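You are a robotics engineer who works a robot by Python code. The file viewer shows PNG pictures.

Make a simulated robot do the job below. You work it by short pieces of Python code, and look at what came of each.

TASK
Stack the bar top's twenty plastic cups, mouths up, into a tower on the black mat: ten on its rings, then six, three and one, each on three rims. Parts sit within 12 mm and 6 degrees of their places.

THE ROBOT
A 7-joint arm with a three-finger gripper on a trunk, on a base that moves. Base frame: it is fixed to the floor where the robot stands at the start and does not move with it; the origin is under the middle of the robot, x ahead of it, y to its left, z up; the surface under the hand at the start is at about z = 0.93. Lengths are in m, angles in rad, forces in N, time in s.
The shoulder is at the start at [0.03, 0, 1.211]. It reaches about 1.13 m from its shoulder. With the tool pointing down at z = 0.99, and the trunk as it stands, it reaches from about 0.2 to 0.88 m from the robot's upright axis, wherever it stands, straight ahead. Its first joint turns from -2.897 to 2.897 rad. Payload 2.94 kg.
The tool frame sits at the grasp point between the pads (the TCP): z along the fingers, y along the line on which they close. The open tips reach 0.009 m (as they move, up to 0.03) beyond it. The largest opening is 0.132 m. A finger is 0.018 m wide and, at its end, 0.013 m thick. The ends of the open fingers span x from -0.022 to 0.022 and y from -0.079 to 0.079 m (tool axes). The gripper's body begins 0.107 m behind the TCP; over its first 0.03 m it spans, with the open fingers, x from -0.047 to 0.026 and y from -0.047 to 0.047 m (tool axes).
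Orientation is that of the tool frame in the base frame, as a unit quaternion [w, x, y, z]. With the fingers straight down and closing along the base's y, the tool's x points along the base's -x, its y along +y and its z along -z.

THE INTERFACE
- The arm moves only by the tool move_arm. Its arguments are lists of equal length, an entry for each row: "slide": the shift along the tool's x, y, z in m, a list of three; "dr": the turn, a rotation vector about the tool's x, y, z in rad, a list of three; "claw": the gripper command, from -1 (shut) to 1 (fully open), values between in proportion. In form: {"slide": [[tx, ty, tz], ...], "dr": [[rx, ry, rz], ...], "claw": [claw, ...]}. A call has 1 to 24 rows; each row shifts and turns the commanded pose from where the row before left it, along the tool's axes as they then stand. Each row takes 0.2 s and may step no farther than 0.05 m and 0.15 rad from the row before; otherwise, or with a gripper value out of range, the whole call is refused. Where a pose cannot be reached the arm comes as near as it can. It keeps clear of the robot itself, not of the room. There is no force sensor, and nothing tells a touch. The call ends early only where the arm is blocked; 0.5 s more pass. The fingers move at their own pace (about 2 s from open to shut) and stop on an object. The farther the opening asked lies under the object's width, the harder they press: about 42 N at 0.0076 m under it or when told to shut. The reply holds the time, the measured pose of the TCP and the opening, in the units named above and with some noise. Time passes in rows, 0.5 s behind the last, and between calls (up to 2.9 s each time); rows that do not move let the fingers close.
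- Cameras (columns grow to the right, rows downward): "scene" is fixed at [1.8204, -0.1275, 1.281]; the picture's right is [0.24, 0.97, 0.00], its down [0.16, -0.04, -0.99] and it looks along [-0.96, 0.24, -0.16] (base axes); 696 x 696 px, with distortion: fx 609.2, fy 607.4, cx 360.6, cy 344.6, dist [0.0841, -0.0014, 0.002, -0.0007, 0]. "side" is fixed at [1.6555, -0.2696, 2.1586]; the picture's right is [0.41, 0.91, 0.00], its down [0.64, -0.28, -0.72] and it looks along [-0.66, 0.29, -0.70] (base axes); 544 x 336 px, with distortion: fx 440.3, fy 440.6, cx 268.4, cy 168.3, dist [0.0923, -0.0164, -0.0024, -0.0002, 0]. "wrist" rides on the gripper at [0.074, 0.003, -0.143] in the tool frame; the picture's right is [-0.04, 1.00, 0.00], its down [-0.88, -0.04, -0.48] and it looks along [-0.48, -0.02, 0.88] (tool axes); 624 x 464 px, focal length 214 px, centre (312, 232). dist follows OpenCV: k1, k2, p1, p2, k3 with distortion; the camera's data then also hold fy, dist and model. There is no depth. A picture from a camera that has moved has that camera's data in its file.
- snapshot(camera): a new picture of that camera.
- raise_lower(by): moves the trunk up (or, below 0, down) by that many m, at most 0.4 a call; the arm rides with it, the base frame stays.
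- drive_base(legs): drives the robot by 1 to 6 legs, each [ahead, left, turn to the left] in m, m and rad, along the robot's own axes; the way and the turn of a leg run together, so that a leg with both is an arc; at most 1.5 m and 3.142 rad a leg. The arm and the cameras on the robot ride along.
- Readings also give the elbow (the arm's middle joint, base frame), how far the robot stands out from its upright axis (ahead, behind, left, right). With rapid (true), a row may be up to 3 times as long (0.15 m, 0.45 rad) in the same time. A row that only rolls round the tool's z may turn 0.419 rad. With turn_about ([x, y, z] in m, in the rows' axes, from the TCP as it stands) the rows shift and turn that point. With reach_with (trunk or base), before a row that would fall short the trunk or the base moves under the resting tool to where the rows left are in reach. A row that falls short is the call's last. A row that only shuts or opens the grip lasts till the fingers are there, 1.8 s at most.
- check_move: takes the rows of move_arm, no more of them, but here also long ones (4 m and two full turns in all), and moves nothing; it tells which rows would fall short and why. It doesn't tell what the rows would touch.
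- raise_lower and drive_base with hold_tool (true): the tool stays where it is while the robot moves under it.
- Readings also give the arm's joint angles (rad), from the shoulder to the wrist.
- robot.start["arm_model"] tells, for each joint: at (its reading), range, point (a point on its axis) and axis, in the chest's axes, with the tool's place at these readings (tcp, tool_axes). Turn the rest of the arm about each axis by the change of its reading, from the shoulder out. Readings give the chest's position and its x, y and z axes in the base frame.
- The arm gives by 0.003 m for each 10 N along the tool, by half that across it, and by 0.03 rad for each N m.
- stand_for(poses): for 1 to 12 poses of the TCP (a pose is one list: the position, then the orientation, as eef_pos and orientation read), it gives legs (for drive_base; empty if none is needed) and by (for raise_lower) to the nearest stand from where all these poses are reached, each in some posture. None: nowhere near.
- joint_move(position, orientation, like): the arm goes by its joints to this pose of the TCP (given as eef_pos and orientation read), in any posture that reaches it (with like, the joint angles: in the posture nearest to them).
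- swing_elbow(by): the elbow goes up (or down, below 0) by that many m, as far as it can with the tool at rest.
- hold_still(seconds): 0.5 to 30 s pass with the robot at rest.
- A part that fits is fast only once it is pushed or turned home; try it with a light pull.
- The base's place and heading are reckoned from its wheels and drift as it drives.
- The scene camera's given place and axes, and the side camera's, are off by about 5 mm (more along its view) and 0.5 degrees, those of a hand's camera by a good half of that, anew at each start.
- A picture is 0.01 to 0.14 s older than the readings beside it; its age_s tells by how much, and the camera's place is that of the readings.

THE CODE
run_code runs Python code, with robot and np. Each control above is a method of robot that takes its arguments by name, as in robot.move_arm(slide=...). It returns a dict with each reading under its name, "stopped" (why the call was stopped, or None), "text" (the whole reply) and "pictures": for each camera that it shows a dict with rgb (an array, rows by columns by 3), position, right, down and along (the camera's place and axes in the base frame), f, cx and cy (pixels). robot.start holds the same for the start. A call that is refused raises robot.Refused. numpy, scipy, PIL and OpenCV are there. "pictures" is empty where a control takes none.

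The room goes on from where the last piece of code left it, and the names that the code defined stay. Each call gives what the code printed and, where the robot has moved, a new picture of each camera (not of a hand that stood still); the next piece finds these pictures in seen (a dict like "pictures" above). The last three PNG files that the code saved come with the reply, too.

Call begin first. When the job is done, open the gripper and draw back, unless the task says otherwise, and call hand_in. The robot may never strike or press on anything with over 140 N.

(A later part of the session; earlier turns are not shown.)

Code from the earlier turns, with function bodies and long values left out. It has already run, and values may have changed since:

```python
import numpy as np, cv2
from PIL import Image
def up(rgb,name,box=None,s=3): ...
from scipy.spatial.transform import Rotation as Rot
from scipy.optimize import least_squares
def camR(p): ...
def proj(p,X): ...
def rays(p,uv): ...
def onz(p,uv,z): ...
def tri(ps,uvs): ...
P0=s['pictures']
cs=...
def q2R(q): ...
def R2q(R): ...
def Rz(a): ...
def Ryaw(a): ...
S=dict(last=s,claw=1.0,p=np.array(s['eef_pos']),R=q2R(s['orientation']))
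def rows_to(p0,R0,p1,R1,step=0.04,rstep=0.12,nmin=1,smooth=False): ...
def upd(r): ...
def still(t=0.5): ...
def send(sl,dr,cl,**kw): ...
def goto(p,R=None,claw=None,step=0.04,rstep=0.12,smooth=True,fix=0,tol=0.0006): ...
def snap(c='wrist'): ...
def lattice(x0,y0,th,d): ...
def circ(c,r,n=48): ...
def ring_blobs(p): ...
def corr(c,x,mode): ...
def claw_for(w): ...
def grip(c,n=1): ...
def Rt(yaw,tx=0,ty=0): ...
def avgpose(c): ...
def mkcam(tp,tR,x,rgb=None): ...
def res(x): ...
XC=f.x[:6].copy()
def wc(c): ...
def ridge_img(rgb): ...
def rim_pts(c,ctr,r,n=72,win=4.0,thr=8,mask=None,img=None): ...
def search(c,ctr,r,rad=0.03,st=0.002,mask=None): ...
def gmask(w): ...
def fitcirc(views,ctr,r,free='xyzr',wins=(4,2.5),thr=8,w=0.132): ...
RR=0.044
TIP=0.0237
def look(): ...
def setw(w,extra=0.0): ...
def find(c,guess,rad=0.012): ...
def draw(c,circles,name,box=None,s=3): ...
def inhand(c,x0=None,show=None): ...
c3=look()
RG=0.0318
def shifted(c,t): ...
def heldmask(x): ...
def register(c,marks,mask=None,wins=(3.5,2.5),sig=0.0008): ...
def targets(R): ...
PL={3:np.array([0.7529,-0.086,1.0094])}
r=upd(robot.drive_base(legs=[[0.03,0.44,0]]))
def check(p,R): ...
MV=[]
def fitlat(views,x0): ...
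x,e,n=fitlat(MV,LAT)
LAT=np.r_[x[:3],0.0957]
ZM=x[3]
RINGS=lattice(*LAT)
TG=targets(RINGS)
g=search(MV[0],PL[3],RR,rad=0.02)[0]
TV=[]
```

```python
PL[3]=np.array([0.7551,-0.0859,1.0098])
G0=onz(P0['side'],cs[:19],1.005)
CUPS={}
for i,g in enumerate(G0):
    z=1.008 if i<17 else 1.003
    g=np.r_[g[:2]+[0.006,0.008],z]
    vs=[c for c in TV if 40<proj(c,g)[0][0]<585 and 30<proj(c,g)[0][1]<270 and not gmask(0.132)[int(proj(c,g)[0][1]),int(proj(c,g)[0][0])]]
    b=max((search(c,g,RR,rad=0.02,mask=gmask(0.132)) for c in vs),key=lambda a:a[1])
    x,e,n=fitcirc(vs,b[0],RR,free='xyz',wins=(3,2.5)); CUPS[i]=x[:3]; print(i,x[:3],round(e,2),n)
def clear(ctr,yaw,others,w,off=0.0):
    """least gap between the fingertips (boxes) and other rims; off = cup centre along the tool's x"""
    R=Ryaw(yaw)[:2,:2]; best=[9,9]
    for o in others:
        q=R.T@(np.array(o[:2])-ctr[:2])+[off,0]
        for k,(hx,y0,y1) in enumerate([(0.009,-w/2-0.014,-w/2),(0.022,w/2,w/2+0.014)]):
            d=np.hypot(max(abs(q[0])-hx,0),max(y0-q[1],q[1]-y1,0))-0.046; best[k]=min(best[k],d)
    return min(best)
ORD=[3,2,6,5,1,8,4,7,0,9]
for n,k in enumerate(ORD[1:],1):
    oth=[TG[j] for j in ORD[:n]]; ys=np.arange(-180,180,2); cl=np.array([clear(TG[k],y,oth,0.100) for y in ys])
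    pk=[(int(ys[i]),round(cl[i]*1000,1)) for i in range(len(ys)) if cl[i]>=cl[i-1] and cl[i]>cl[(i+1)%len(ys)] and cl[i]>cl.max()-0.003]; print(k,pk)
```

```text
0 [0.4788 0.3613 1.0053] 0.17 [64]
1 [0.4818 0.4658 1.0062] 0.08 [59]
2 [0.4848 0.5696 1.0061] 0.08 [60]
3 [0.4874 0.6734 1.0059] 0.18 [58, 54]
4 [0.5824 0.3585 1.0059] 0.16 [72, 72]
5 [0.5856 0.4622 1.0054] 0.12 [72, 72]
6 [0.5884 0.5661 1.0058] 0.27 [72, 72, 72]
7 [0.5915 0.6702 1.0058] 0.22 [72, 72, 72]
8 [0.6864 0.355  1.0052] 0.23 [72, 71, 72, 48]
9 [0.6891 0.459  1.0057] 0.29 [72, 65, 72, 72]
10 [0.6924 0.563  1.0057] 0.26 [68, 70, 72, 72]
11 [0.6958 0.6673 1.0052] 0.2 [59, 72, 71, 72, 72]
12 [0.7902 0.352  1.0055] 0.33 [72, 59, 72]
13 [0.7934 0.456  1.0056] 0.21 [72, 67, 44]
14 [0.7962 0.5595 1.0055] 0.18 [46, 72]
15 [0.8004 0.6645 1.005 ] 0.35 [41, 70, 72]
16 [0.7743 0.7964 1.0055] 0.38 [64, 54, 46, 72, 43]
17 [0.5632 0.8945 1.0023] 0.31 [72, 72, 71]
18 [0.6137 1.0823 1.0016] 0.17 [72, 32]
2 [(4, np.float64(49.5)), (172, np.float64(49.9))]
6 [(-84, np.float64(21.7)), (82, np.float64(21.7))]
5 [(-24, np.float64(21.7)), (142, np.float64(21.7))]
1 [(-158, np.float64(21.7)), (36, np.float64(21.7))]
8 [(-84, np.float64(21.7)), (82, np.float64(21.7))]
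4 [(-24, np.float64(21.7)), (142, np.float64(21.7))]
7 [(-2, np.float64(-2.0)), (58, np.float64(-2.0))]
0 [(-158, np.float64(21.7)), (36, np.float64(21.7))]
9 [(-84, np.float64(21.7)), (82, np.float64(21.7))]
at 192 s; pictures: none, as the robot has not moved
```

```python
BASE=np.array([0.035,0.442])
def yaw_now(): return np.degrees(np.arctan2(-S['R'][1,0],-S['R'][0,0]))
def path(wps,step=0.03,rstep=0.12):
    """several waypoints (p, yaw) in one call; yaw is interpolated without wrapping"""
    p0=S['p'].copy(); R0=S['R'].copy(); y0=yaw_now(); SL=[];DR=[]
    for w in wps:
        p,y=np.array(w[0],float),w[1]; st=w[2] if len(w)>2 else step
        segs=[(p,y)] if abs(y-y0)<170 else [((p+p0)/2,(y+y0)/2),(p,y)]
        for pp,yy in segs:
            if np.linalg.norm(pp-p0)<1e-4 and abs(yy-y0)<0.05: continue
            sl,dr=rows_to(p0,R0,pp,Ryaw(yy),st,rstep,smooth=True); SL+=sl; DR+=dr; p0=pp; R0=Ryaw(yy); y0=yy
    if SL: return send(SL,DR,[S['claw']]*len(SL))
def toprim(): return max([p[2] for p in PL.values()]+[1.006])
def pick_yaw(i,pref):
    oth=[c for j,c in CUPS.items() if j!=i]; g=CUPS[i]; az=np.degrees(np.arctan2(*(g[:2]-BASE)[::-1]))
    ys=np.arange(-120,121,2); ys=ys[np.abs(ys-az)<140]
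    cl=np.array([clear(g,y,oth,0.108) for y in ys]); k=np.argmax(np.minimum(cl,0.014)*1000-np.abs(ys-pref)*0.01); return float(ys[k]),cl[k]
def pick(i,pref=0,depth=0.011):
    g=CUPS[i]; y,cl=pick_yaw(i,pref); assert cl>0.005,cl
    zt=max(toprim()+0.07,S['p'][2]) if S['p'][1]<0.3 else max(1.07,S['p'][2])
    S['claw']=claw_for(0.108)
    if S['p'][2]<zt-0.003: path([(np.r_[S['p'][:2],zt],yaw_now())])
    path([(np.r_[g[:2],zt],y,0.04),(g+[0,0,0.05],y,0.025)])
    c=look(); g1,sc,e,n=find(c,g); still(); c=look(); g2,sc,e,n=find(c,g)
    assert sc>8 and np.linalg.norm(g2-g)<0.006 and np.linalg.norm(g2-g1)<0.003,('cup not where expected',g,g1,g2,sc)
    path([(g2+[0,0,TIP-depth],y,0.012)]); c=look(); h0,e,a,b=inhand(c,x0=[0,0,TIP-depth,0,0])
    if np.hypot(*h0[:2])>0.0013:
        assert np.hypot(*h0[:2])<0.004,h0
        path([(S['p']+S['R']@np.r_[h0[:2],0],y)]); c=look(); h0,e,a,b=inhand(c,x0=[0,0,TIP-depth,0,0])
    setw(0.089,0.7); w=S['w']; assert 0.0892<w<0.092,w
    path([(S['p']+[0,0,0.012],y,0.006),(S['p']+[0,0,0.10],y,0.025)]); c=look(); h,e,a,b=inhand(c,x0=h0)
    print(f'pick {i} yaw {y} clear {cl*1000:.0f} w {w} {S["w"]} before',h0,'held',h,round(e,2),a,b)
    assert S['w']>0.0892 and e<0.5 and a>40 and abs(h[2]-h0[2])<0.004 and np.abs(h[3:]).max()<0.04
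    del CUPS[i]; S['h']=h; S['c']=c; return h
def landmarks():
    mk=[(np.r_[RINGS[j],ZM],RG) for j in range(10) if j not in PL]
    top=toprim(); return mk+[(p,RR) for p in PL.values() if p[2]>top-0.09]
def hover(k,tgt,y):
    zt=max(toprim(),tgt[2]-0.07)+0.072+0.025+0.015
    path([(np.r_[S['p'][:2],max(zt,S['p'][2])],yaw_now()),(np.r_[tgt[:2],max(zt,S['p'][2])],y,0.03)])
    c=look(); h1,e,a,b=inhand(c,x0=S['h']); t,n,e2=register(c,landmarks(),heldmask(h1)); S['p']=S['p']+t
    assert np.abs(h1[:3]-S['h'][:3]).max()<0.003 and np.abs(t).max()<0.003,(h1,t)
    path([(tgt+[0,0,0.03]-Ryaw(y)@h1[:3],y,0.02)])
    c=look(); h2,e,a,b=inhand(c,x0=h1); t,n,e2=register(c,landmarks(),heldmask(h2)); S['p']=S['p']+t
    h=np.median([S['h'],h1,h2],0); print(' hover',k,'h',h,'reg',t,n,round(e2,2),'rim off',S['p']+S['R']@h[:3]-tgt); S['h']=h; S['c']=c
    assert np.abs(t).max()<0.003 and np.abs(h[3:]).max()<0.03
def lower(k,tgt,y,gap=0.0007):
    h=S['h']
    path([(tgt+[0,0,0.006]-Ryaw(y)@h[:3],y,0.008)])
    c=look(); t,n,e2=register(c,landmarks(),heldmask(h)); S['p']=S['p']+t
    path([(tgt+[0,0,gap]-Ryaw(y)@h[:3],y,0.003)])
    c=look(); t,n,e2=register(c,landmarks(),heldmask(h)); S['p']=S['p']+t; S['ca']=c
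    print(' down',k,'rim off',S['p']+S['R']@h[:3]-tgt,n,'rot',Rot.from_matrix(Ryaw(y).T@S['R']).as_rotvec())
def release(k,tgt,y,w=0.102):
    setw(w,0.6); S['cb']=c=look(); t,n,e2=register(c,landmarks(),heldmask(S['h'])); S['p']=S['p']+t
    path([(S['p']+[0,0,0.02],y,0.007),(S['p']+[0,0,0.06],y,0.02)])
    c=look(); t,n,e2=register(c,landmarks(),None); c=shifted(c,t); S['p']=S['p']+t
    g,sc,e,a=find(c,tgt,rad=0.009); PL[k]=g; S['c']=c
    print(' placed',k,g,'off',(g-tgt)[:2]*1000,'score',round(sc,1),round(e,2),a,'t',S['last']['t'])
    assert sc>8 and np.linalg.norm(g-tgt)<0.005
def place(k,tgt,y,**kw):
    hover(k,tgt,y); lower(k,tgt,y); release(k,tgt,y,**kw)
ZR1=1.0098
pick(0,0)
place(2,np.r_[TG[2],ZR1],4)
Image.fromarray(np.hstack([draw(k,[],None,(200,60,440,300),3.5) for k in (S['ca'],S['cb'])])).save('a.png')
```

```text
pick 0 yaw 48.0 clear 12 w 0.0895 0.0895 before [-0.0005 -0.0002  0.0115 -0.0084  0.0022] held [-0.0014 -0.0006  0.0131 -0.0106  0.0084] 0.27 51 32
 hover 2 h [-0.0008 -0.0001  0.013  -0.0058  0.0035] reg [0.0003 0.0003 0.0009] 7 0.11 rim off [-0.0003  0.0006  0.0286]
 down 2 rim off [ 0.0002 -0.001  -0.0003] 7 rot [0.0015 0.0019 0.0003]
 placed 2 [ 0.6573 -0.083   1.0098] off [-1.2101 -0.5746] score 24.8 0.25 71 t 217.8
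at 218 s; pictures: scene, wrist, side, a.png
```

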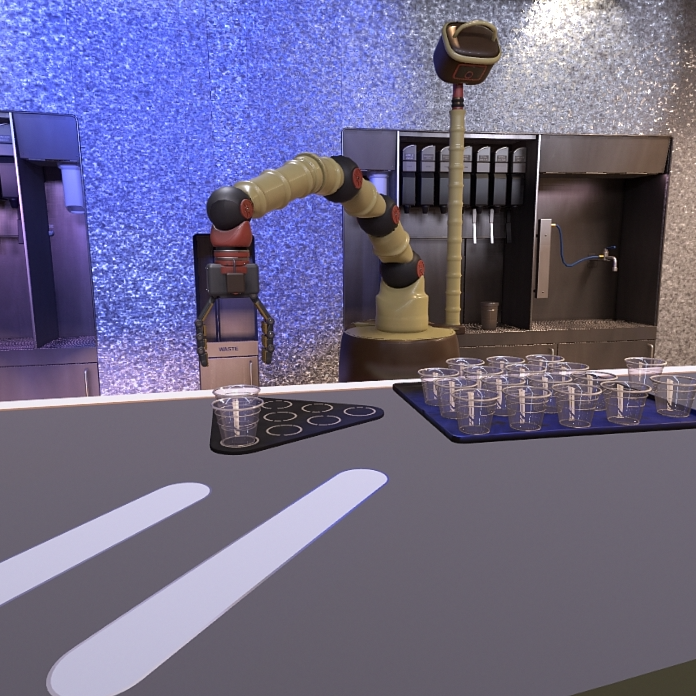

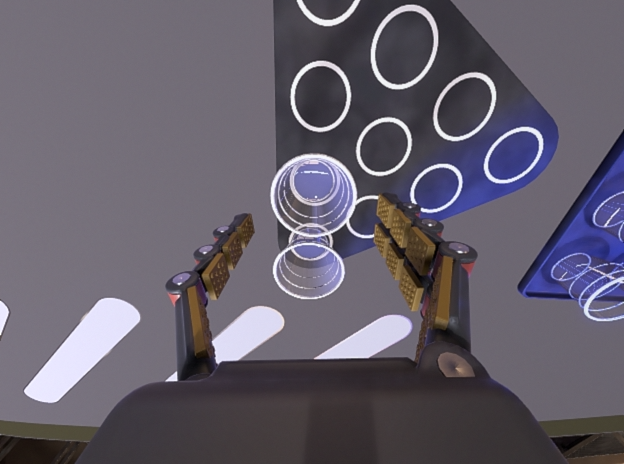

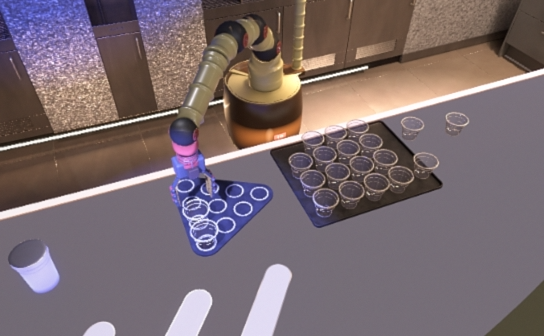

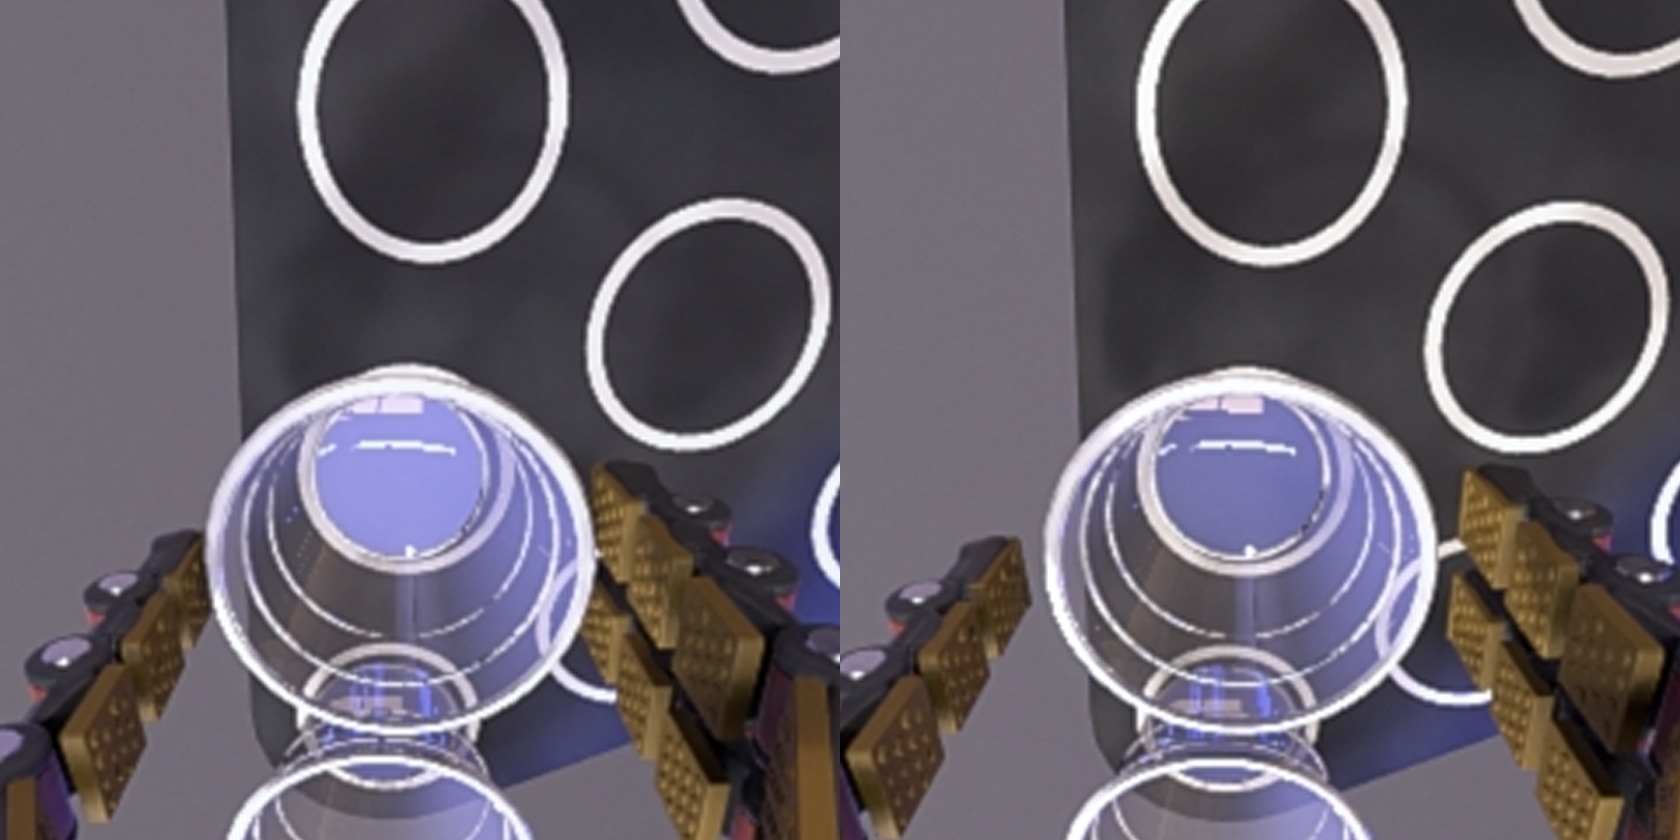

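```python
def look(settle=True):
    if settle: still(0.5)
    c=snap(); q=wc(c); q['w']=S['w']; S['p']=q['tp'].copy(); S['R']=q['tR'].copy(); return q
pick(4,-60); place(6,np.r_[TG[6],ZR1],-84)
a1=S['c']
pick(8,-24); place(5,np.r_[TG[5],ZR1],-24)
Image.fromarray(np.hstack([draw(k,[circ(p,RR) for p in PL.values()],None,(160,40,480,340),3) for k in (a1,S['c'])])).save('a.png')
```

```text
Traceback (most recent call last):
  File "code21", line 5, in <module>
    pick(4,-60); place(6,np.r_[TG[6],ZR1],-84)
    ~~~~^^^^^^^
  File "code20", line 31, in pick
    setw(0.089,0.7); w=S['w']; assert 0.0892<w<0.092,w
                                      ^^^^^^^^^^^^^^
AssertionError: 0.1021
at 230 s; pictures: scene, wrist, side
```

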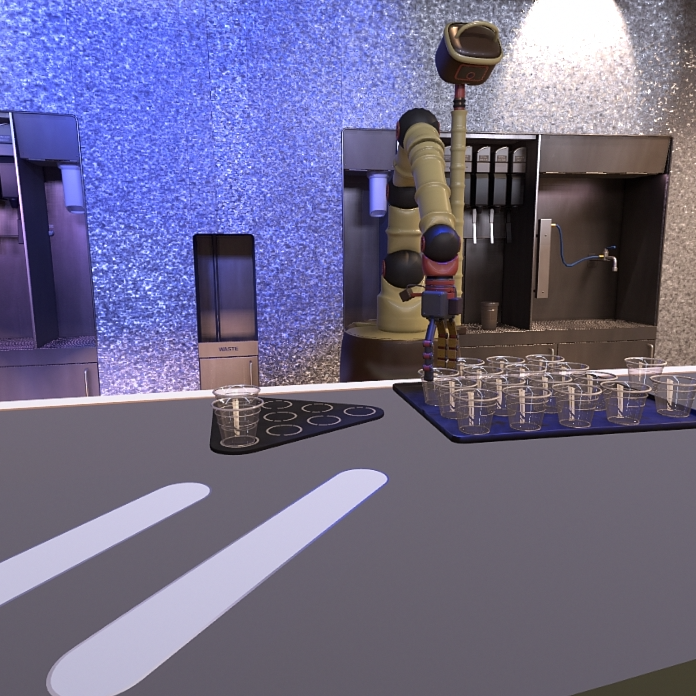

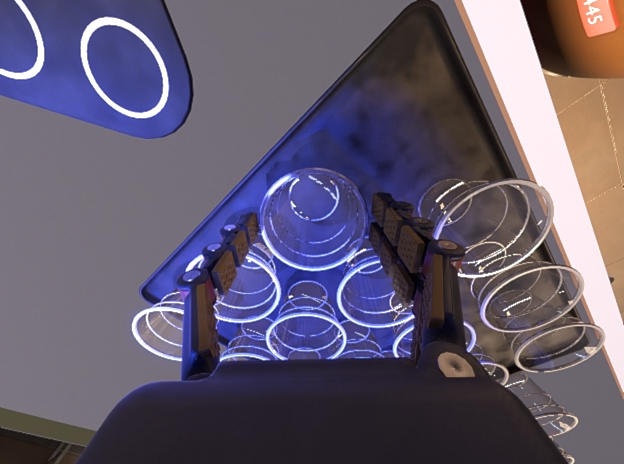

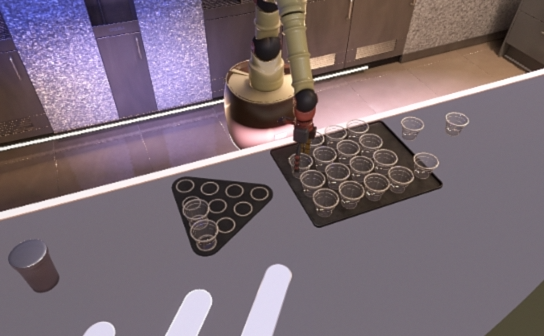

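```python
for i in range(2):
    c=look(); print(S['w'],S['last']['t'],inhand(c,x0=[0,0,0.013,0,0]))
draw(c,[circ(p,RR) for p in CUPS.values()],'a.png',(160,100,480,360),4)
```

```text
0.0895 230.4 (array([-0.0002,  0.0014,  0.0112,  0.0208, -0.0054]), np.float64(0.19088416400450497), 43, 31)
0.0895 230.9 (array([-0.0001,  0.0014,  0.011 ,  0.0221, -0.0033]), np.float64(0.2029121512953369), 42, 31)
at 231 s; pictures: scene, wrist, side, a.png
```

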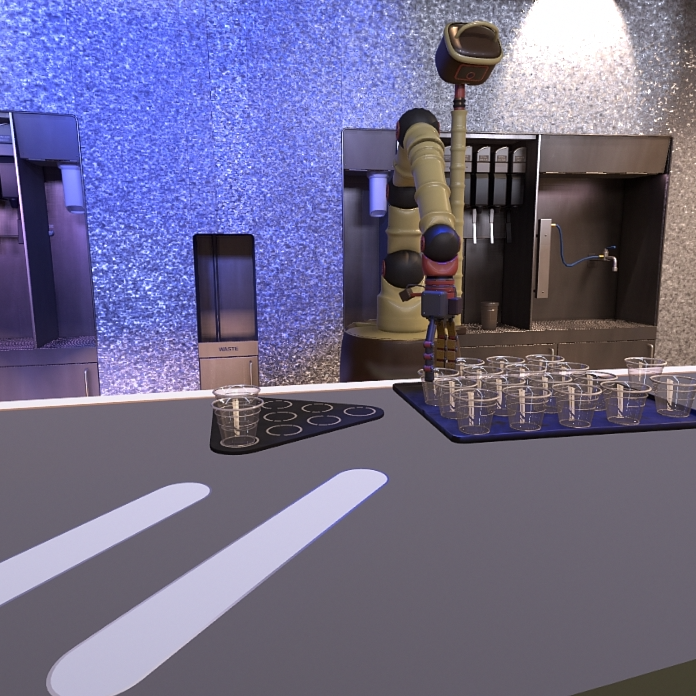

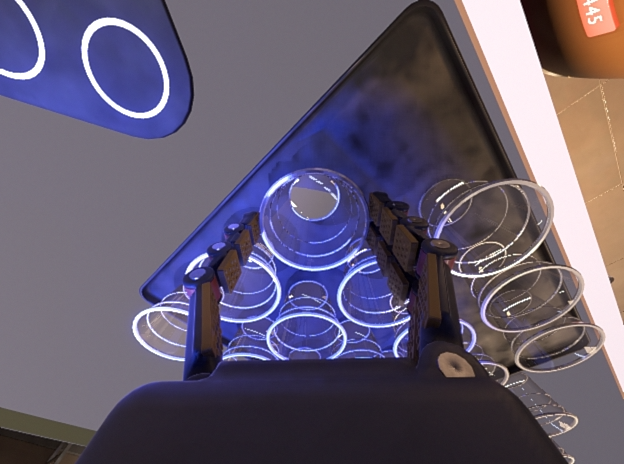

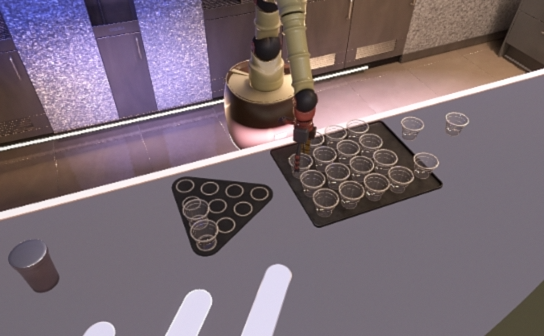

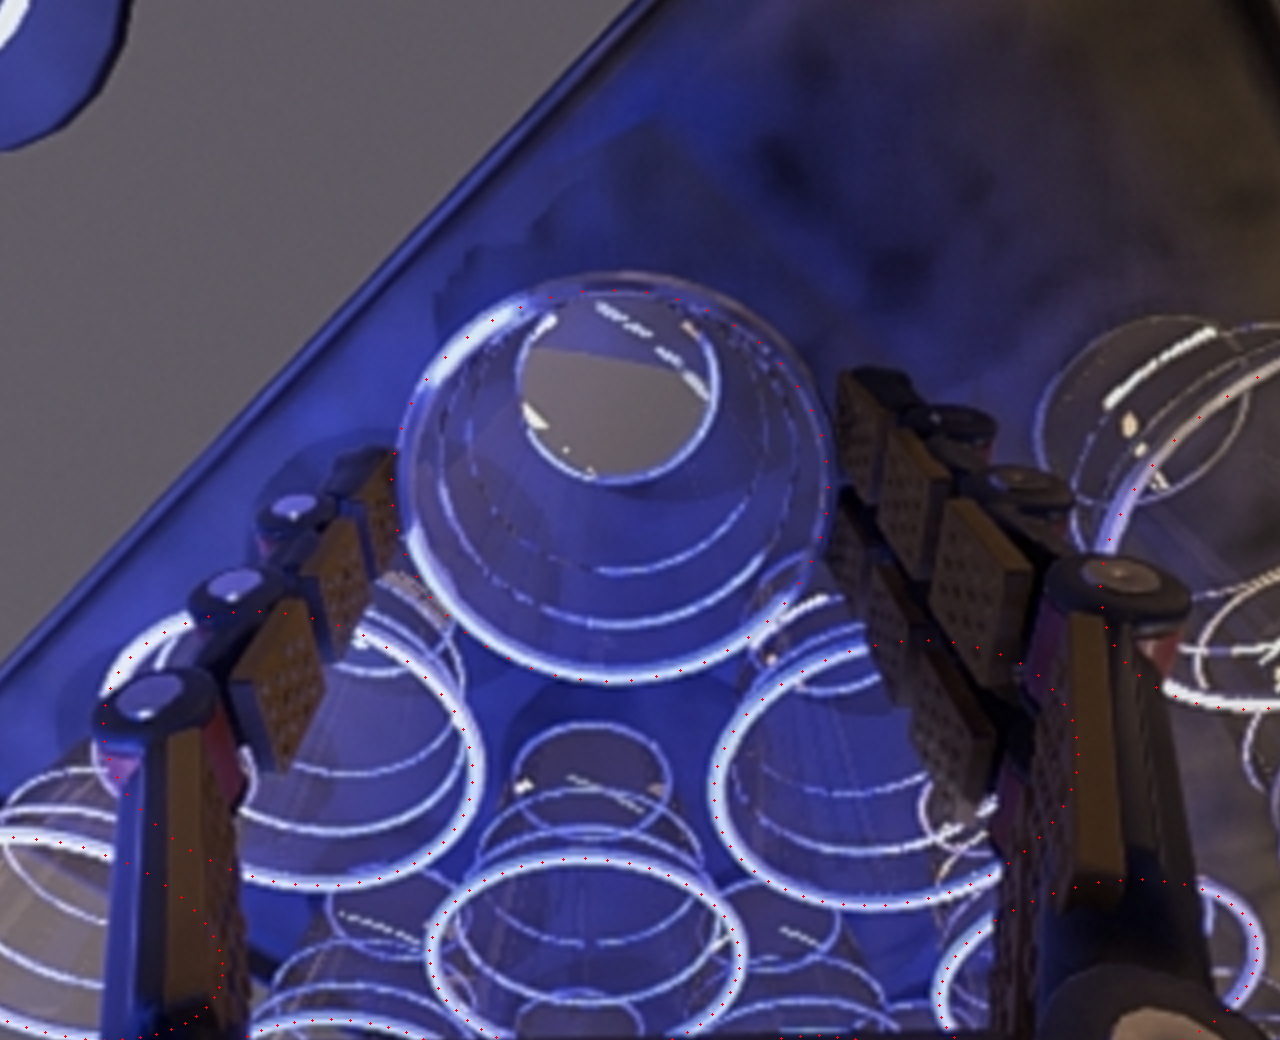

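```python
def setw(w,extra=0.5):
    grip(claw_for(w)); prev=None
    for k in range(8):
        still(0.5)
        if abs(S['w']-w)<0.003 and prev is not None and abs(S['w']-prev)<0.0003: return
        prev=S['w']
    print('opening did not settle',S['w'],w)
def lift(i,y,h0):
    w=S['w']; assert 0.0892<w<0.092,w
    path([(S['p']+[0,0,0.012],y,0.006),(S['p']+[0,0,0.10],y,0.025)]); c=look(); h,e,a,b=inhand(c,x0=h0)
    print(f'pick {i} yaw {y:.0f} w {w} {S["w"]} before',h0,'held',h,round(e,2),a,b)
    assert S['w']>0.0892 and e<0.5 and a>35 and abs(h[2]-h0[2])<0.004 and np.abs(h[3:]).max()<0.04
    del CUPS[i]; S['h']=h; S['c']=c; return h
def pick(i,pref=0,depth=0.011):
    g=CUPS[i]; y,cl=pick_yaw(i,pref); assert cl>0.005,cl
    zt=max(toprim()+0.07,S['p'][2]) if S['p'][1]<0.3 else max(1.07,S['p'][2])
    S['claw']=claw_for(0.108)
    if S['p'][2]<zt-0.003: path([(np.r_[S['p'][:2],zt],yaw_now())])
    path([(np.r_[g[:2],zt],y,0.04),(g+[0,0,0.05],y,0.025)])
    c=look(); g1,sc,e,n=find(c,g); c=look(); g2,sc,e,n=find(c,g)
    assert S['w']>0.105 and sc>8 and np.linalg.norm(g2-g)<0.006 and np.linalg.norm(g2-g1)<0.003,('cup not where expected',g,g1,g2,sc)
    path([(g2+[0,0,TIP-depth],y,0.012)]); c=look(); h0,e,a,b=inhand(c,x0=[0,0,TIP-depth,0,0])
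    if np.hypot(*h0[:2])>0.0016:
        assert np.hypot(*h0[:2])<0.004,h0
        path([(S['p']+S['R']@np.r_[h0[:2],0],y)]); c=look(); h0,e,a,b=inhand(c,x0=[0,0,TIP-depth,0,0])
    setw(0.089)
    return lift(i,y,h0)
lift(4,round(yaw_now()),np.array([0,0,0.012,0,0])); place(6,np.r_[TG[6],ZR1],-84)
a1=S['c']
pick(8,-24); place(5,np.r_[TG[5],ZR1],-24)
Image.fromarray(np.hstack([draw(k,[circ(p,RR) for p in PL.values()],None,(160,40,480,340),3) for k in (a1,S['c'])])).save('a.png')
```

```text
pick 4 yaw 48 w 0.0895 0.0895 before [0.    0.    0.012 0.    0.   ] held [-0.0023 -0.0007  0.0132 -0.0107  0.0108] 0.23 48 31
 hover 6 h [-0.0011  0.0005  0.0126  0.0039  0.0014] reg [-0.0015  0.0007 -0.    ] 9 0.1 rim off [ 0.0007 -0.0007  0.0302]
 down 6 rim off [-0.0002  0.0001 -0.0002] 8 rot [ 0.0001 -0.0004  0.0005]
 placed 6 [0.7091 0.0007 1.0098] off [-0.4484  0.6552] score 23.7 0.24 72 t 252.8
pick 8 yaw 48 w 0.0894 0.0894 before [ 0.001   0.0007  0.0095  0.0069 -0.0028] held [-0.0001  0.0008  0.0113  0.0136 -0.0016] 0.31 41 32
 hover 5 h [-0.0013 -0.      0.0124  0.0047  0.0002] reg [ 0.0005 -0.0002 -0.001 ] 9 0.14 rim off [-0.      0.0024  0.0291]
 down 5 rim off [-0.0001  0.0002  0.0004] 9 rot [ 0.0013 -0.0012  0.0022]
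 placed 5 [0.6122 0.003  1.0098] off [-0.3616 -0.0129] score 25.0 0.18 72 t 285.3
at 285 s; pictures: scene, wrist, side, a.png
```

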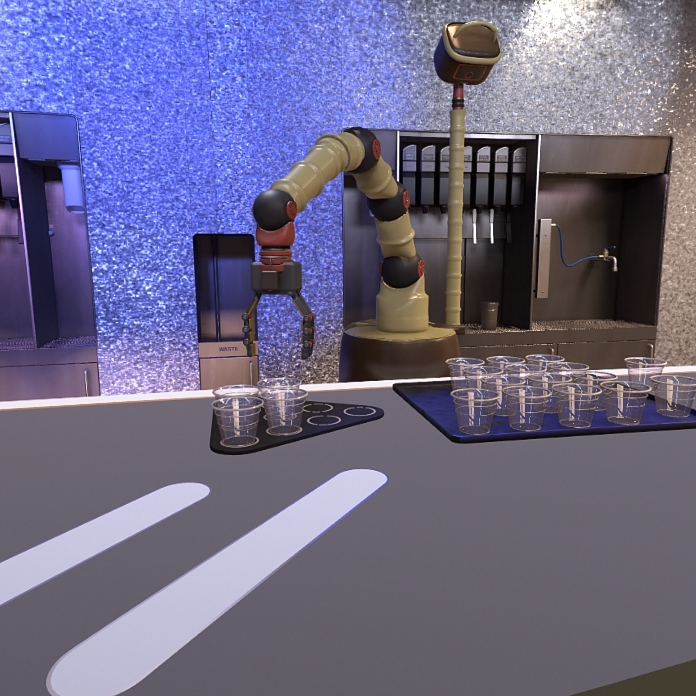

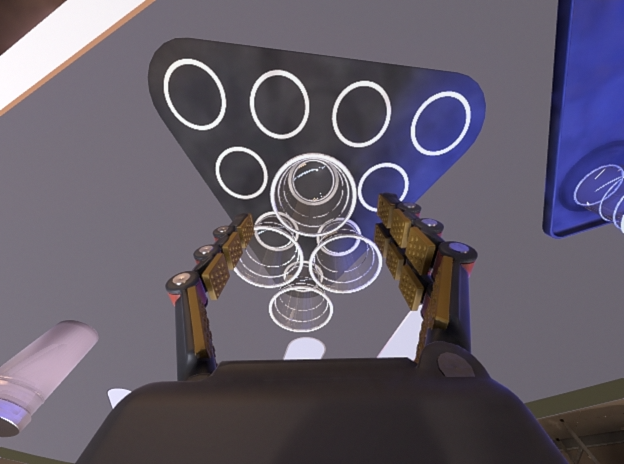

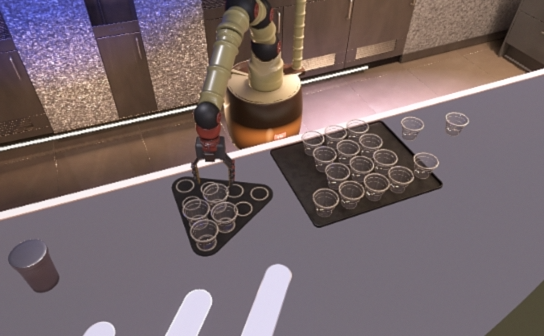

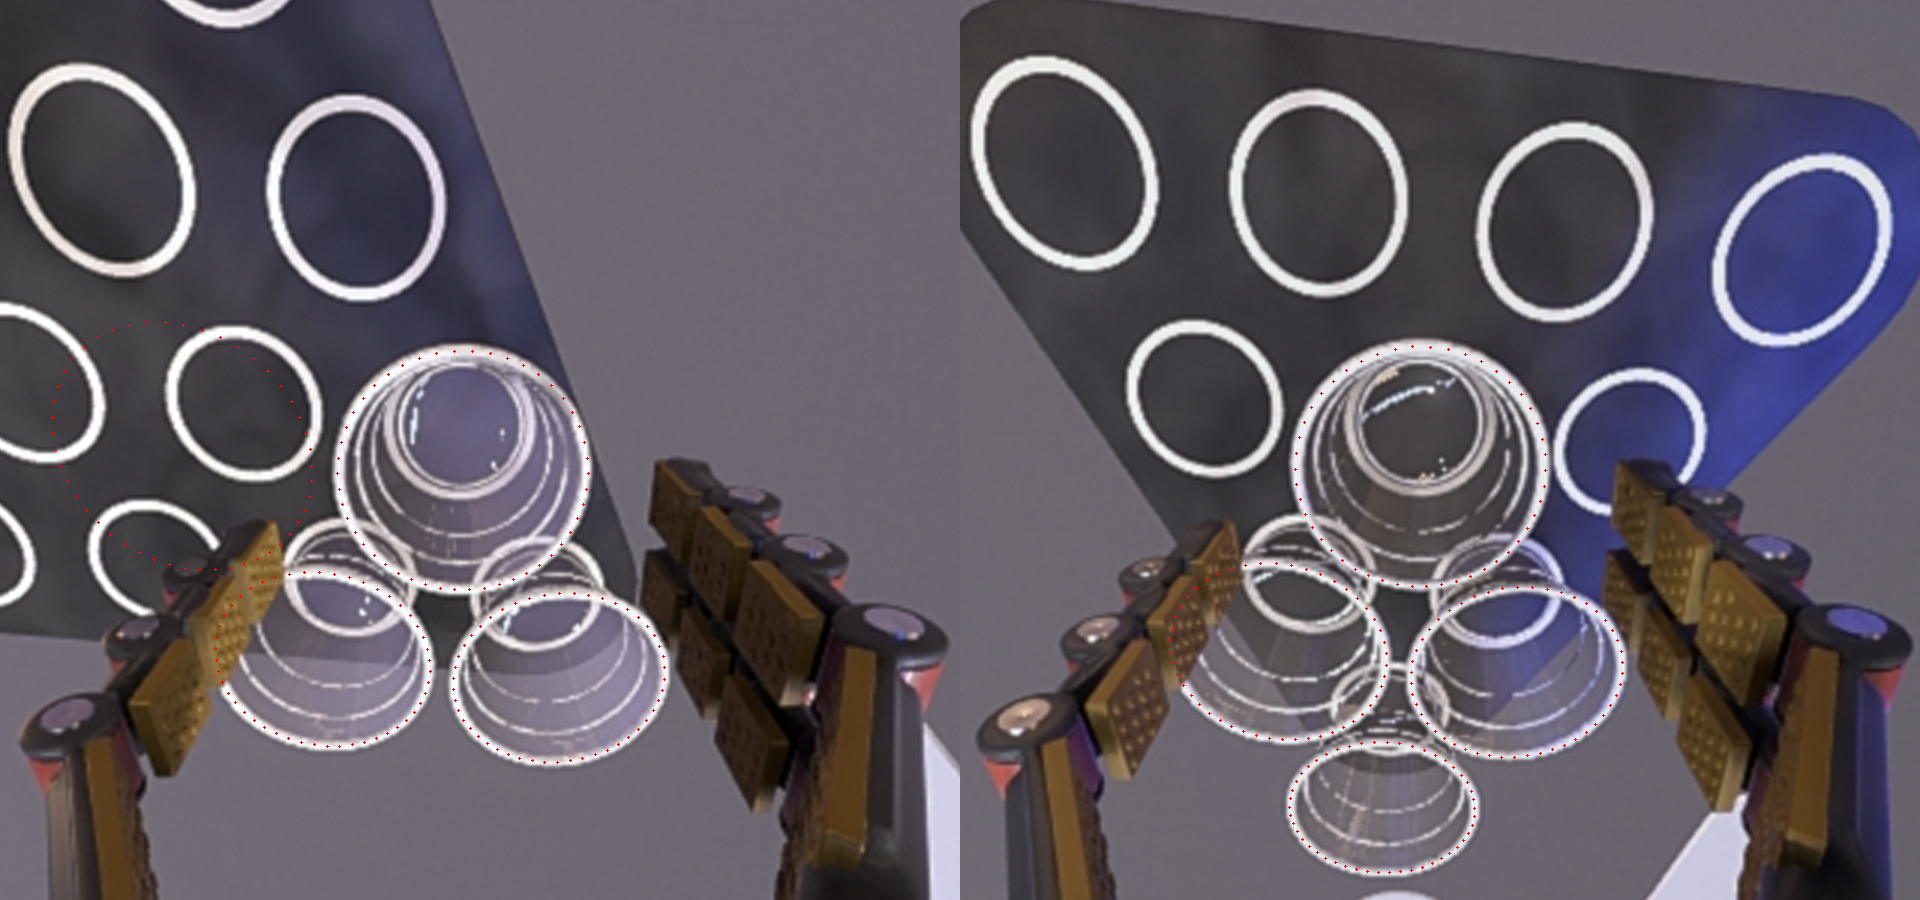

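```python
pick(12,36); place(1,np.r_[TG[1],ZR1],36)
pick(18,-20); place(8,np.r_[TG[8],ZR1],-84)
pick(17,-20); place(4,np.r_[TG[4],ZR1],-24)
draw(S['c'],[circ(p,RR) for p in PL.values()],'a.png',(160,40,480,340),4)
```

```text
pick 12 yaw 52 w 0.0893 0.0893 before [-0.0005  0.0002  0.0139 -0.0155 -0.0088] held [-0.0018 -0.0013  0.0165 -0.0222 -0.0004] 0.35 47 32
Traceback (most recent call last):
  File "code24", line 2, in <module>
    pick(12,36); place(1,np.r_[TG[1],ZR1],36)
                 ~~~~~^^^^^^^^^^^^^^^^^^^^^^^
  File "code20", line 63, in place
    hover(k,tgt,y); lower(k,tgt,y); release(k,tgt,y,**kw)
    ~~~~~^^^^^^^^^
  File "code20", line 43, in hover
    assert np.abs(h1[:3]-S['h'][:3]).max()<0.003 and np.abs(t).max()<0.003,(h1,t)
           ^^^^^^^^^^^^^^^^^^^^^^^^^^^^^^^^^^^^^^^^^^^^^^^^^^^^^^^^^^^^^^^
AssertionError: (array([-0.0005,  0.0001,  0.0131, -0.0001,  0.0027]), array([ 0.0002,  0.0005, -0.0005]))
at 305 s; pictures: scene, wrist, side
```

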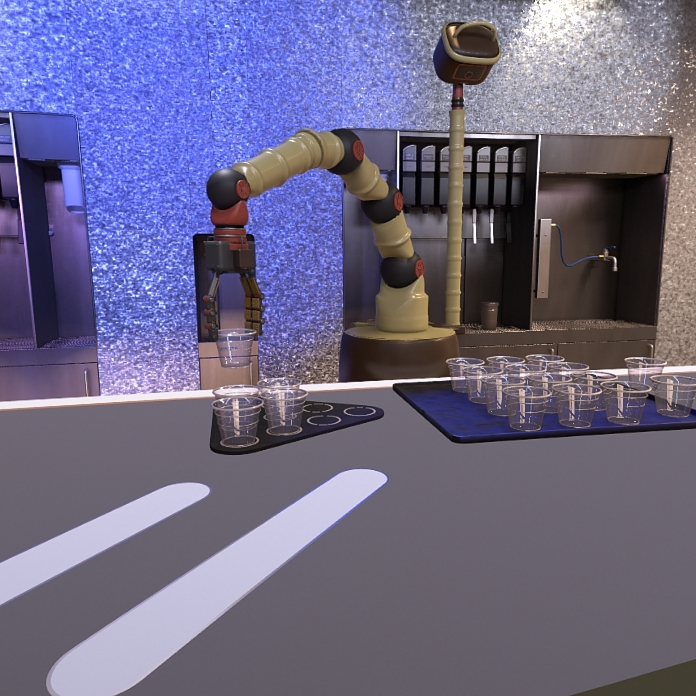

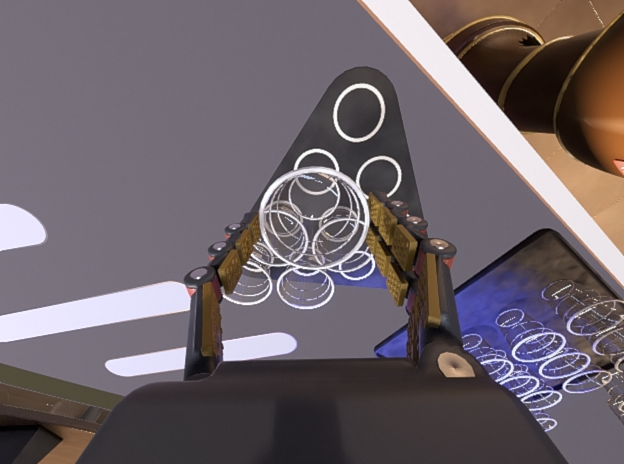

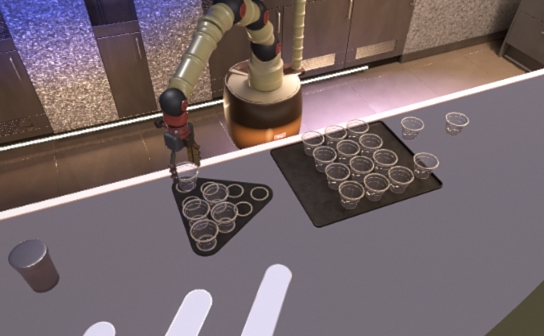

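```python
def hover(k,tgt,y):
    zt=max(toprim(),tgt[2]-0.07)+0.072+0.025+0.015
    path([(np.r_[S['p'][:2],max(zt,S['p'][2])],yaw_now()),(np.r_[tgt[:2],max(zt,S['p'][2])],y,0.03)])
    c=look(); h1,e,a,b=inhand(c,x0=S['h']); t,n,e2=register(c,landmarks(),heldmask(h1))
    c=look(); h3,e,a,b=inhand(c,x0=h1); t,n,e2=register(c,landmarks(),heldmask(h1)); S['p']=S['p']+t
    assert np.abs(h1[:3]-S['h'][:3]).max()<0.0045 and np.abs(t).max()<0.003 and S['w']>0.0889,(h1,t)
    path([(tgt+[0,0,0.03]-Ryaw(y)@h3[:3],y,0.02)])
    c=look(); h2,e,a,b=inhand(c,x0=h3); t,n,e2=register(c,landmarks(),heldmask(h2)); S['p']=S['p']+t
    h=np.median([h3,h1,h2],0); print(' hover',k,'h',h,'spread',np.ptp([h1,h2,h3],axis=0),'reg',t,n,round(e2,2),'rim off',S['p']+S['R']@h[:3]-tgt); S['h']=h; S['c']=c
    assert np.abs(t).max()<0.003 and np.abs(h[3:]).max()<0.03
def lift(i,y,h0):
    w=S['w']; assert 0.0889<w<0.092,w
    path([(S['p']+[0,0,0.012],y,0.006),(S['p']+[0,0,0.10],y,0.025)]); c=look(); h,e,a,b=inhand(c,x0=h0)
    print(f'pick {i} yaw {y:.0f} w {w} {S["w"]} before',h0,'held',h,round(e,2),a,b)
    assert S['w']>0.0889 and e<0.5 and a>35 and abs(h[2]-h0[2])<0.005 and np.abs(h[3:]).max()<0.04
    del CUPS[i]; S['h']=h; S['c']=c; return h
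S['h']=np.array([-0.0005,0.0001,0.0131,0,0.0027])
place(1,np.r_[TG[1],ZR1],36)
pick(18,-20); place(8,np.r_[TG[8],ZR1],-84)
pick(17,-20); place(4,np.r_[TG[4],ZR1],-24)
_=draw(S['c'],[circ(p,RR) for p in PL.values()],'a.png',(160,40,480,340),4)
```

```text
hover 1 h [-0.0006  0.0001  0.0132 -0.001   0.0034] spread [0.0002 0.     0.0006 0.0024 0.0021] reg [ 0.0002  0.001  -0.0001] 7 0.36 rim off [-0.0009 -0.0009  0.0296]
 down 1 rim off [-0.0002 -0.0001  0.0013] 6 rot [-0.0048  0.002   0.0033]
 placed 1 [ 0.5615 -0.0801  1.0098] off [-0.0632 -0.6644] score 24.6 0.33 72 t 317.9
pick 18 yaw -20 w 0.0896 0.0896 before [ 0.0004 -0.0002  0.0126  0.0023  0.0032] held [-0.      0.0009  0.014   0.0116  0.0032] 0.29 54 27
 hover 8 h [-0.0004  0.0003  0.0147  0.0057  0.0046] spread [0.0003 0.     0.0008 0.0016 0.0041] reg [-0.0012 -0.0005 -0.    ] 9 0.23 rim off [0.0004 0.0022 0.0313]
 down 8 rim off [-0.0003 -0.      0.0004] 7 rot [-0.0038 -0.0043 -0.0003]
 placed 8 [0.6626 0.0871 1.0098] off [-1.0562  1.5889] score 24.8 0.32 70 t 358.3
pick 17 yaw -20 w 0.0893 0.0893 before [-0.001  -0.0004  0.0123  0.0066 -0.0054] held [-0.0014  0.0007  0.0015 -0.      0.0679] 0.33 4 22
Traceback (most recent call last):
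  File "code25", line 21, in <module>
    pick(17,-20); place(4,np.r_[TG[4],ZR1],-24)
    ~~~~^^^^^^^^
  File "code23", line 28, in pick
    return lift(i,y,h0)
  File "code25", line 16, in lift
    assert S['w']>0.0889 and e<0.5 and a>35 and abs(h[2]-h0[2])<0.005 and np.abs(h[3:]).max()<0.04
           ^^^^^^^^^^^^^^^^^^^^^^^^^^^^^^^^^^^^^^^^^^^^^^^^^^^^^^^^^^^^^^^^^^^^^^^^^^^^^^^^^^^^^^^
AssertionError
at 376 s; pictures: scene, wrist, side
```

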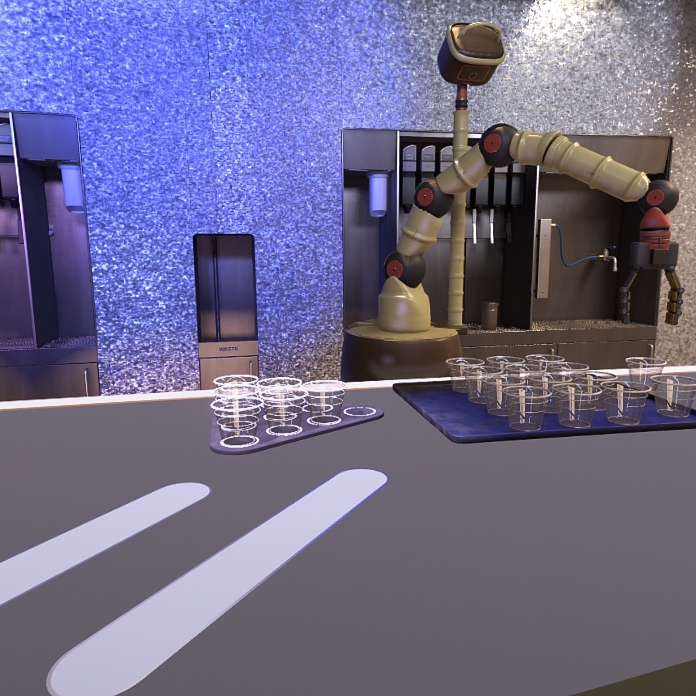

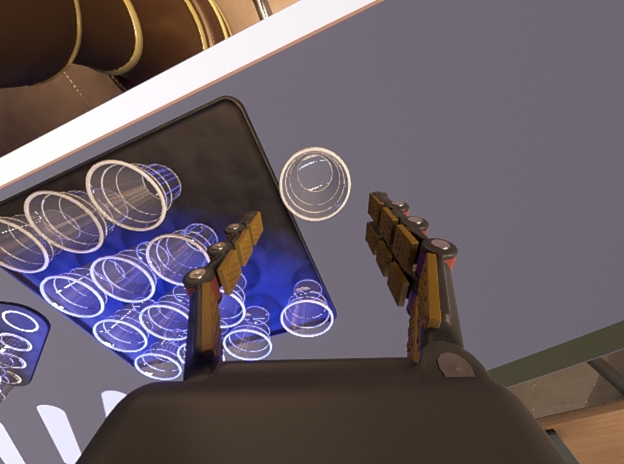

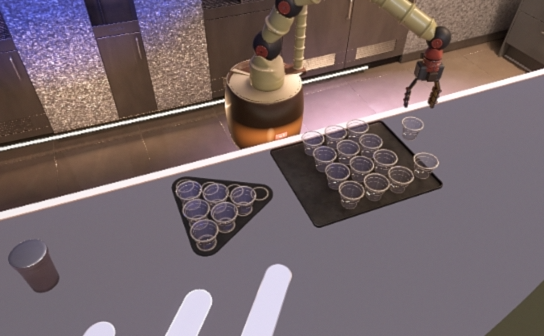

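```python
WG=0.087
def lift(i,y,h0):
    w=S['w']; assert 0.0878<w<0.092,w
    path([(S['p']+[0,0,0.012],y,0.006),(S['p']+[0,0,0.10],y,0.025)]); c=look(); h,e,a,b=inhand(c,x0=h0)
    print(f'pick {i} yaw {y:.0f} w {w} {S["w"]} before',h0,'held',h,round(e,2),a,b)
    assert S['w']>0.0878 and e<0.5 and a>35 and abs(h[2]-h0[2])<0.005 and np.abs(h[3:]).max()<0.04
    del CUPS[i]; S['h']=h; S['c']=c; return h
def pick(i,pref=0,depth=0.011):
    g=CUPS[i]; y,cl=pick_yaw(i,pref); assert cl>0.005,cl
    zt=max(toprim()+0.07,S['p'][2]) if S['p'][1]<0.3 else max(1.07,S['p'][2])
    S['claw']=claw_for(0.108)
    if S['p'][2]<zt-0.003: path([(np.r_[S['p'][:2],zt],yaw_now())])
    path([(np.r_[g[:2],zt],y,0.04),(g+[0,0,0.05],y,0.025)])
    c=look(); g1,sc,e,n=find(c,g); c=look(); g2,sc,e,n=find(c,g)
    assert S['w']>0.105 and sc>8 and np.linalg.norm(g2-g)<0.006 and np.linalg.norm(g2-g1)<0.003,('cup not where expected',g,g1,g2,sc)
    path([(g2+[0,0,TIP-depth],y,0.012)]); c=look(); h0,e,a,b=inhand(c,x0=[0,0,TIP-depth,0,0])
    if np.hypot(*h0[:2])>0.0016:
        assert np.hypot(*h0[:2])<0.004,h0
        path([(S['p']+S['R']@np.r_[h0[:2],0],y)]); c=look(); h0,e,a,b=inhand(c,x0=[0,0,TIP-depth,0,0])
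    setw(WG)
    return lift(i,y,h0)
def hover(k,tgt,y):
    zt=max(toprim(),tgt[2]-0.07)+0.072+0.025+0.015
    path([(np.r_[S['p'][:2],max(zt,S['p'][2])],yaw_now()),(np.r_[tgt[:2],max(zt,S['p'][2])],y,0.03)])
    c=look(); h1,e,a,b=inhand(c,x0=S['h']); t,n,e2=register(c,landmarks(),heldmask(h1))
    c=look(); h3,e,a,b=inhand(c,x0=h1); t,n,e2=register(c,landmarks(),heldmask(h1)); S['p']=S['p']+t
    assert np.abs(h1[:3]-S['h'][:3]).max()<0.0045 and np.abs(t).max()<0.003 and S['w']>0.0878 and a>35,(h1,t,a)
    path([(tgt+[0,0,0.03]-Ryaw(y)@h3[:3],y,0.02)])
    c=look(); h2,e,a,b=inhand(c,x0=h3); t,n,e2=register(c,landmarks(),heldmask(h2)); S['p']=S['p']+t
    h=np.median([h3,h1,h2],0); print(' hover',k,'h',h,'spread',np.ptp([h1,h2,h3],axis=0),'reg',t,n,round(e2,2),'rim off',S['p']+S['R']@h[:3]-tgt); S['h']=h; S['c']=c
    assert np.abs(t).max()<0.003 and np.abs(h[3:]).max()<0.03
c=look(); print(find(c,CUPS[17]),CUPS[17])
pick(17,-20)
_=draw(S['c'],[],'a.png',(200,120,440,320),4)
```

```text
(array([0.565 , 0.897 , 1.0023]), np.float64(18.639019676296932), np.float64(0.2922030760977613), 62) [0.5632 0.8945 1.0023]
Traceback (most recent call last):
  File "code26", line 34, in <module>
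    pick(17,-20)
    ~~~~^^^^^^^^
  File "code26", line 22, in pick
    return lift(i,y,h0)
  File "code26", line 4, in lift
    w=S['w']; assert 0.0878<w<0.092,w
                     ^^^^^^^^^^^^^^
AssertionError: 0.0872
at 386 s; pictures: scene, wrist, side
```

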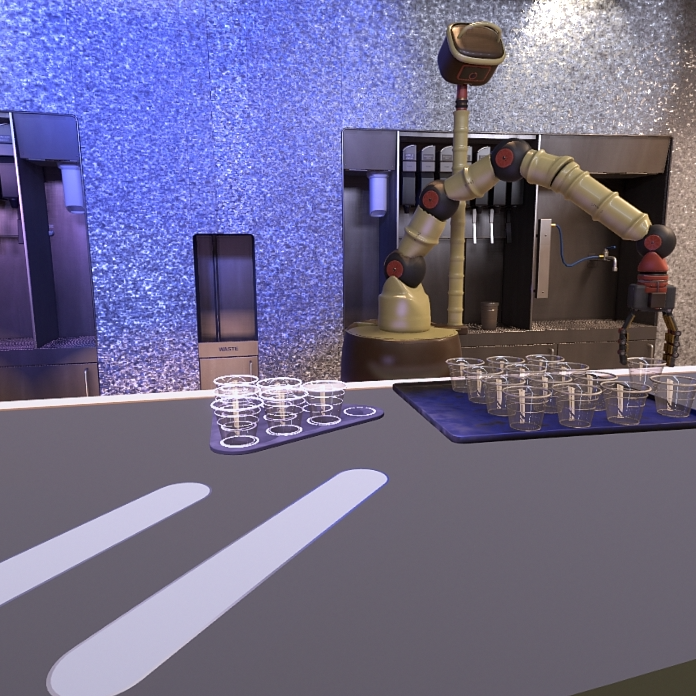

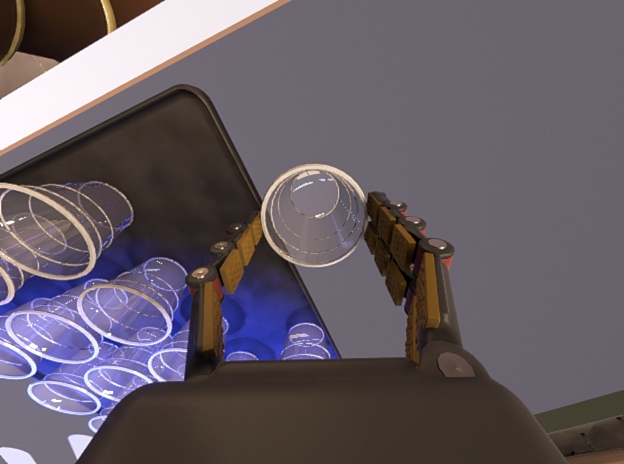

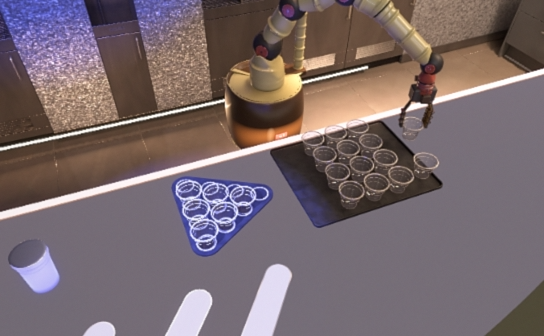

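```python
c=look(); print(S['w'],S['p'],inhand(c,x0=[0,0,0.013,0,0]))
t=mkcam(np.zeros(3),np.eye(3),XC,c['rgb'])
for nm,k in (('now',c),('first',c3)):
    t=mkcam(np.zeros(3),np.eye(3),XC,k['rgb']); h=inhand(k,x0=[0,0,0.013,0,0])[0]
    P=onz(t,rim_pts(t,h[:3],RR,win=4),0.0135)[:,:2]; print(nm,h,cv2.fitEllipse((P*1000).astype(np.float32)))
Image.fromarray(np.hstack([draw(k,[],None,(235,140,395,300),6) for k in (c,c3)])).save('a.png')
f=snap('scene'); u=proj(f,S['p'])[0].astype(int); up(f['rgb'],'b.png',(u[0]-50,u[1]-40,min(u[0]+50,696),u[1]+50),9)
```

```text
0.0872 [0.5652 0.8939 1.0157] (array([ 0.0007,  0.0015,  0.016 ,  0.019 , -0.0087]), np.float64(0.4135282208147864), 50, 19)
now [ 0.0007  0.0015  0.016   0.019  -0.0087] ((1.517225742340088, 0.8936196565628052), (83.63751220703125, 88.32318115234375), 89.42786407470703)
first [-0.0015 -0.0001  0.0151 -0.0038  0.0053] ((-0.7254225015640259, -0.10979766398668289), (85.46945190429688, 87.8070068359375), 87.40544128417969)
at 387 s; pictures: scene, wrist, side, a.png, b.png
```

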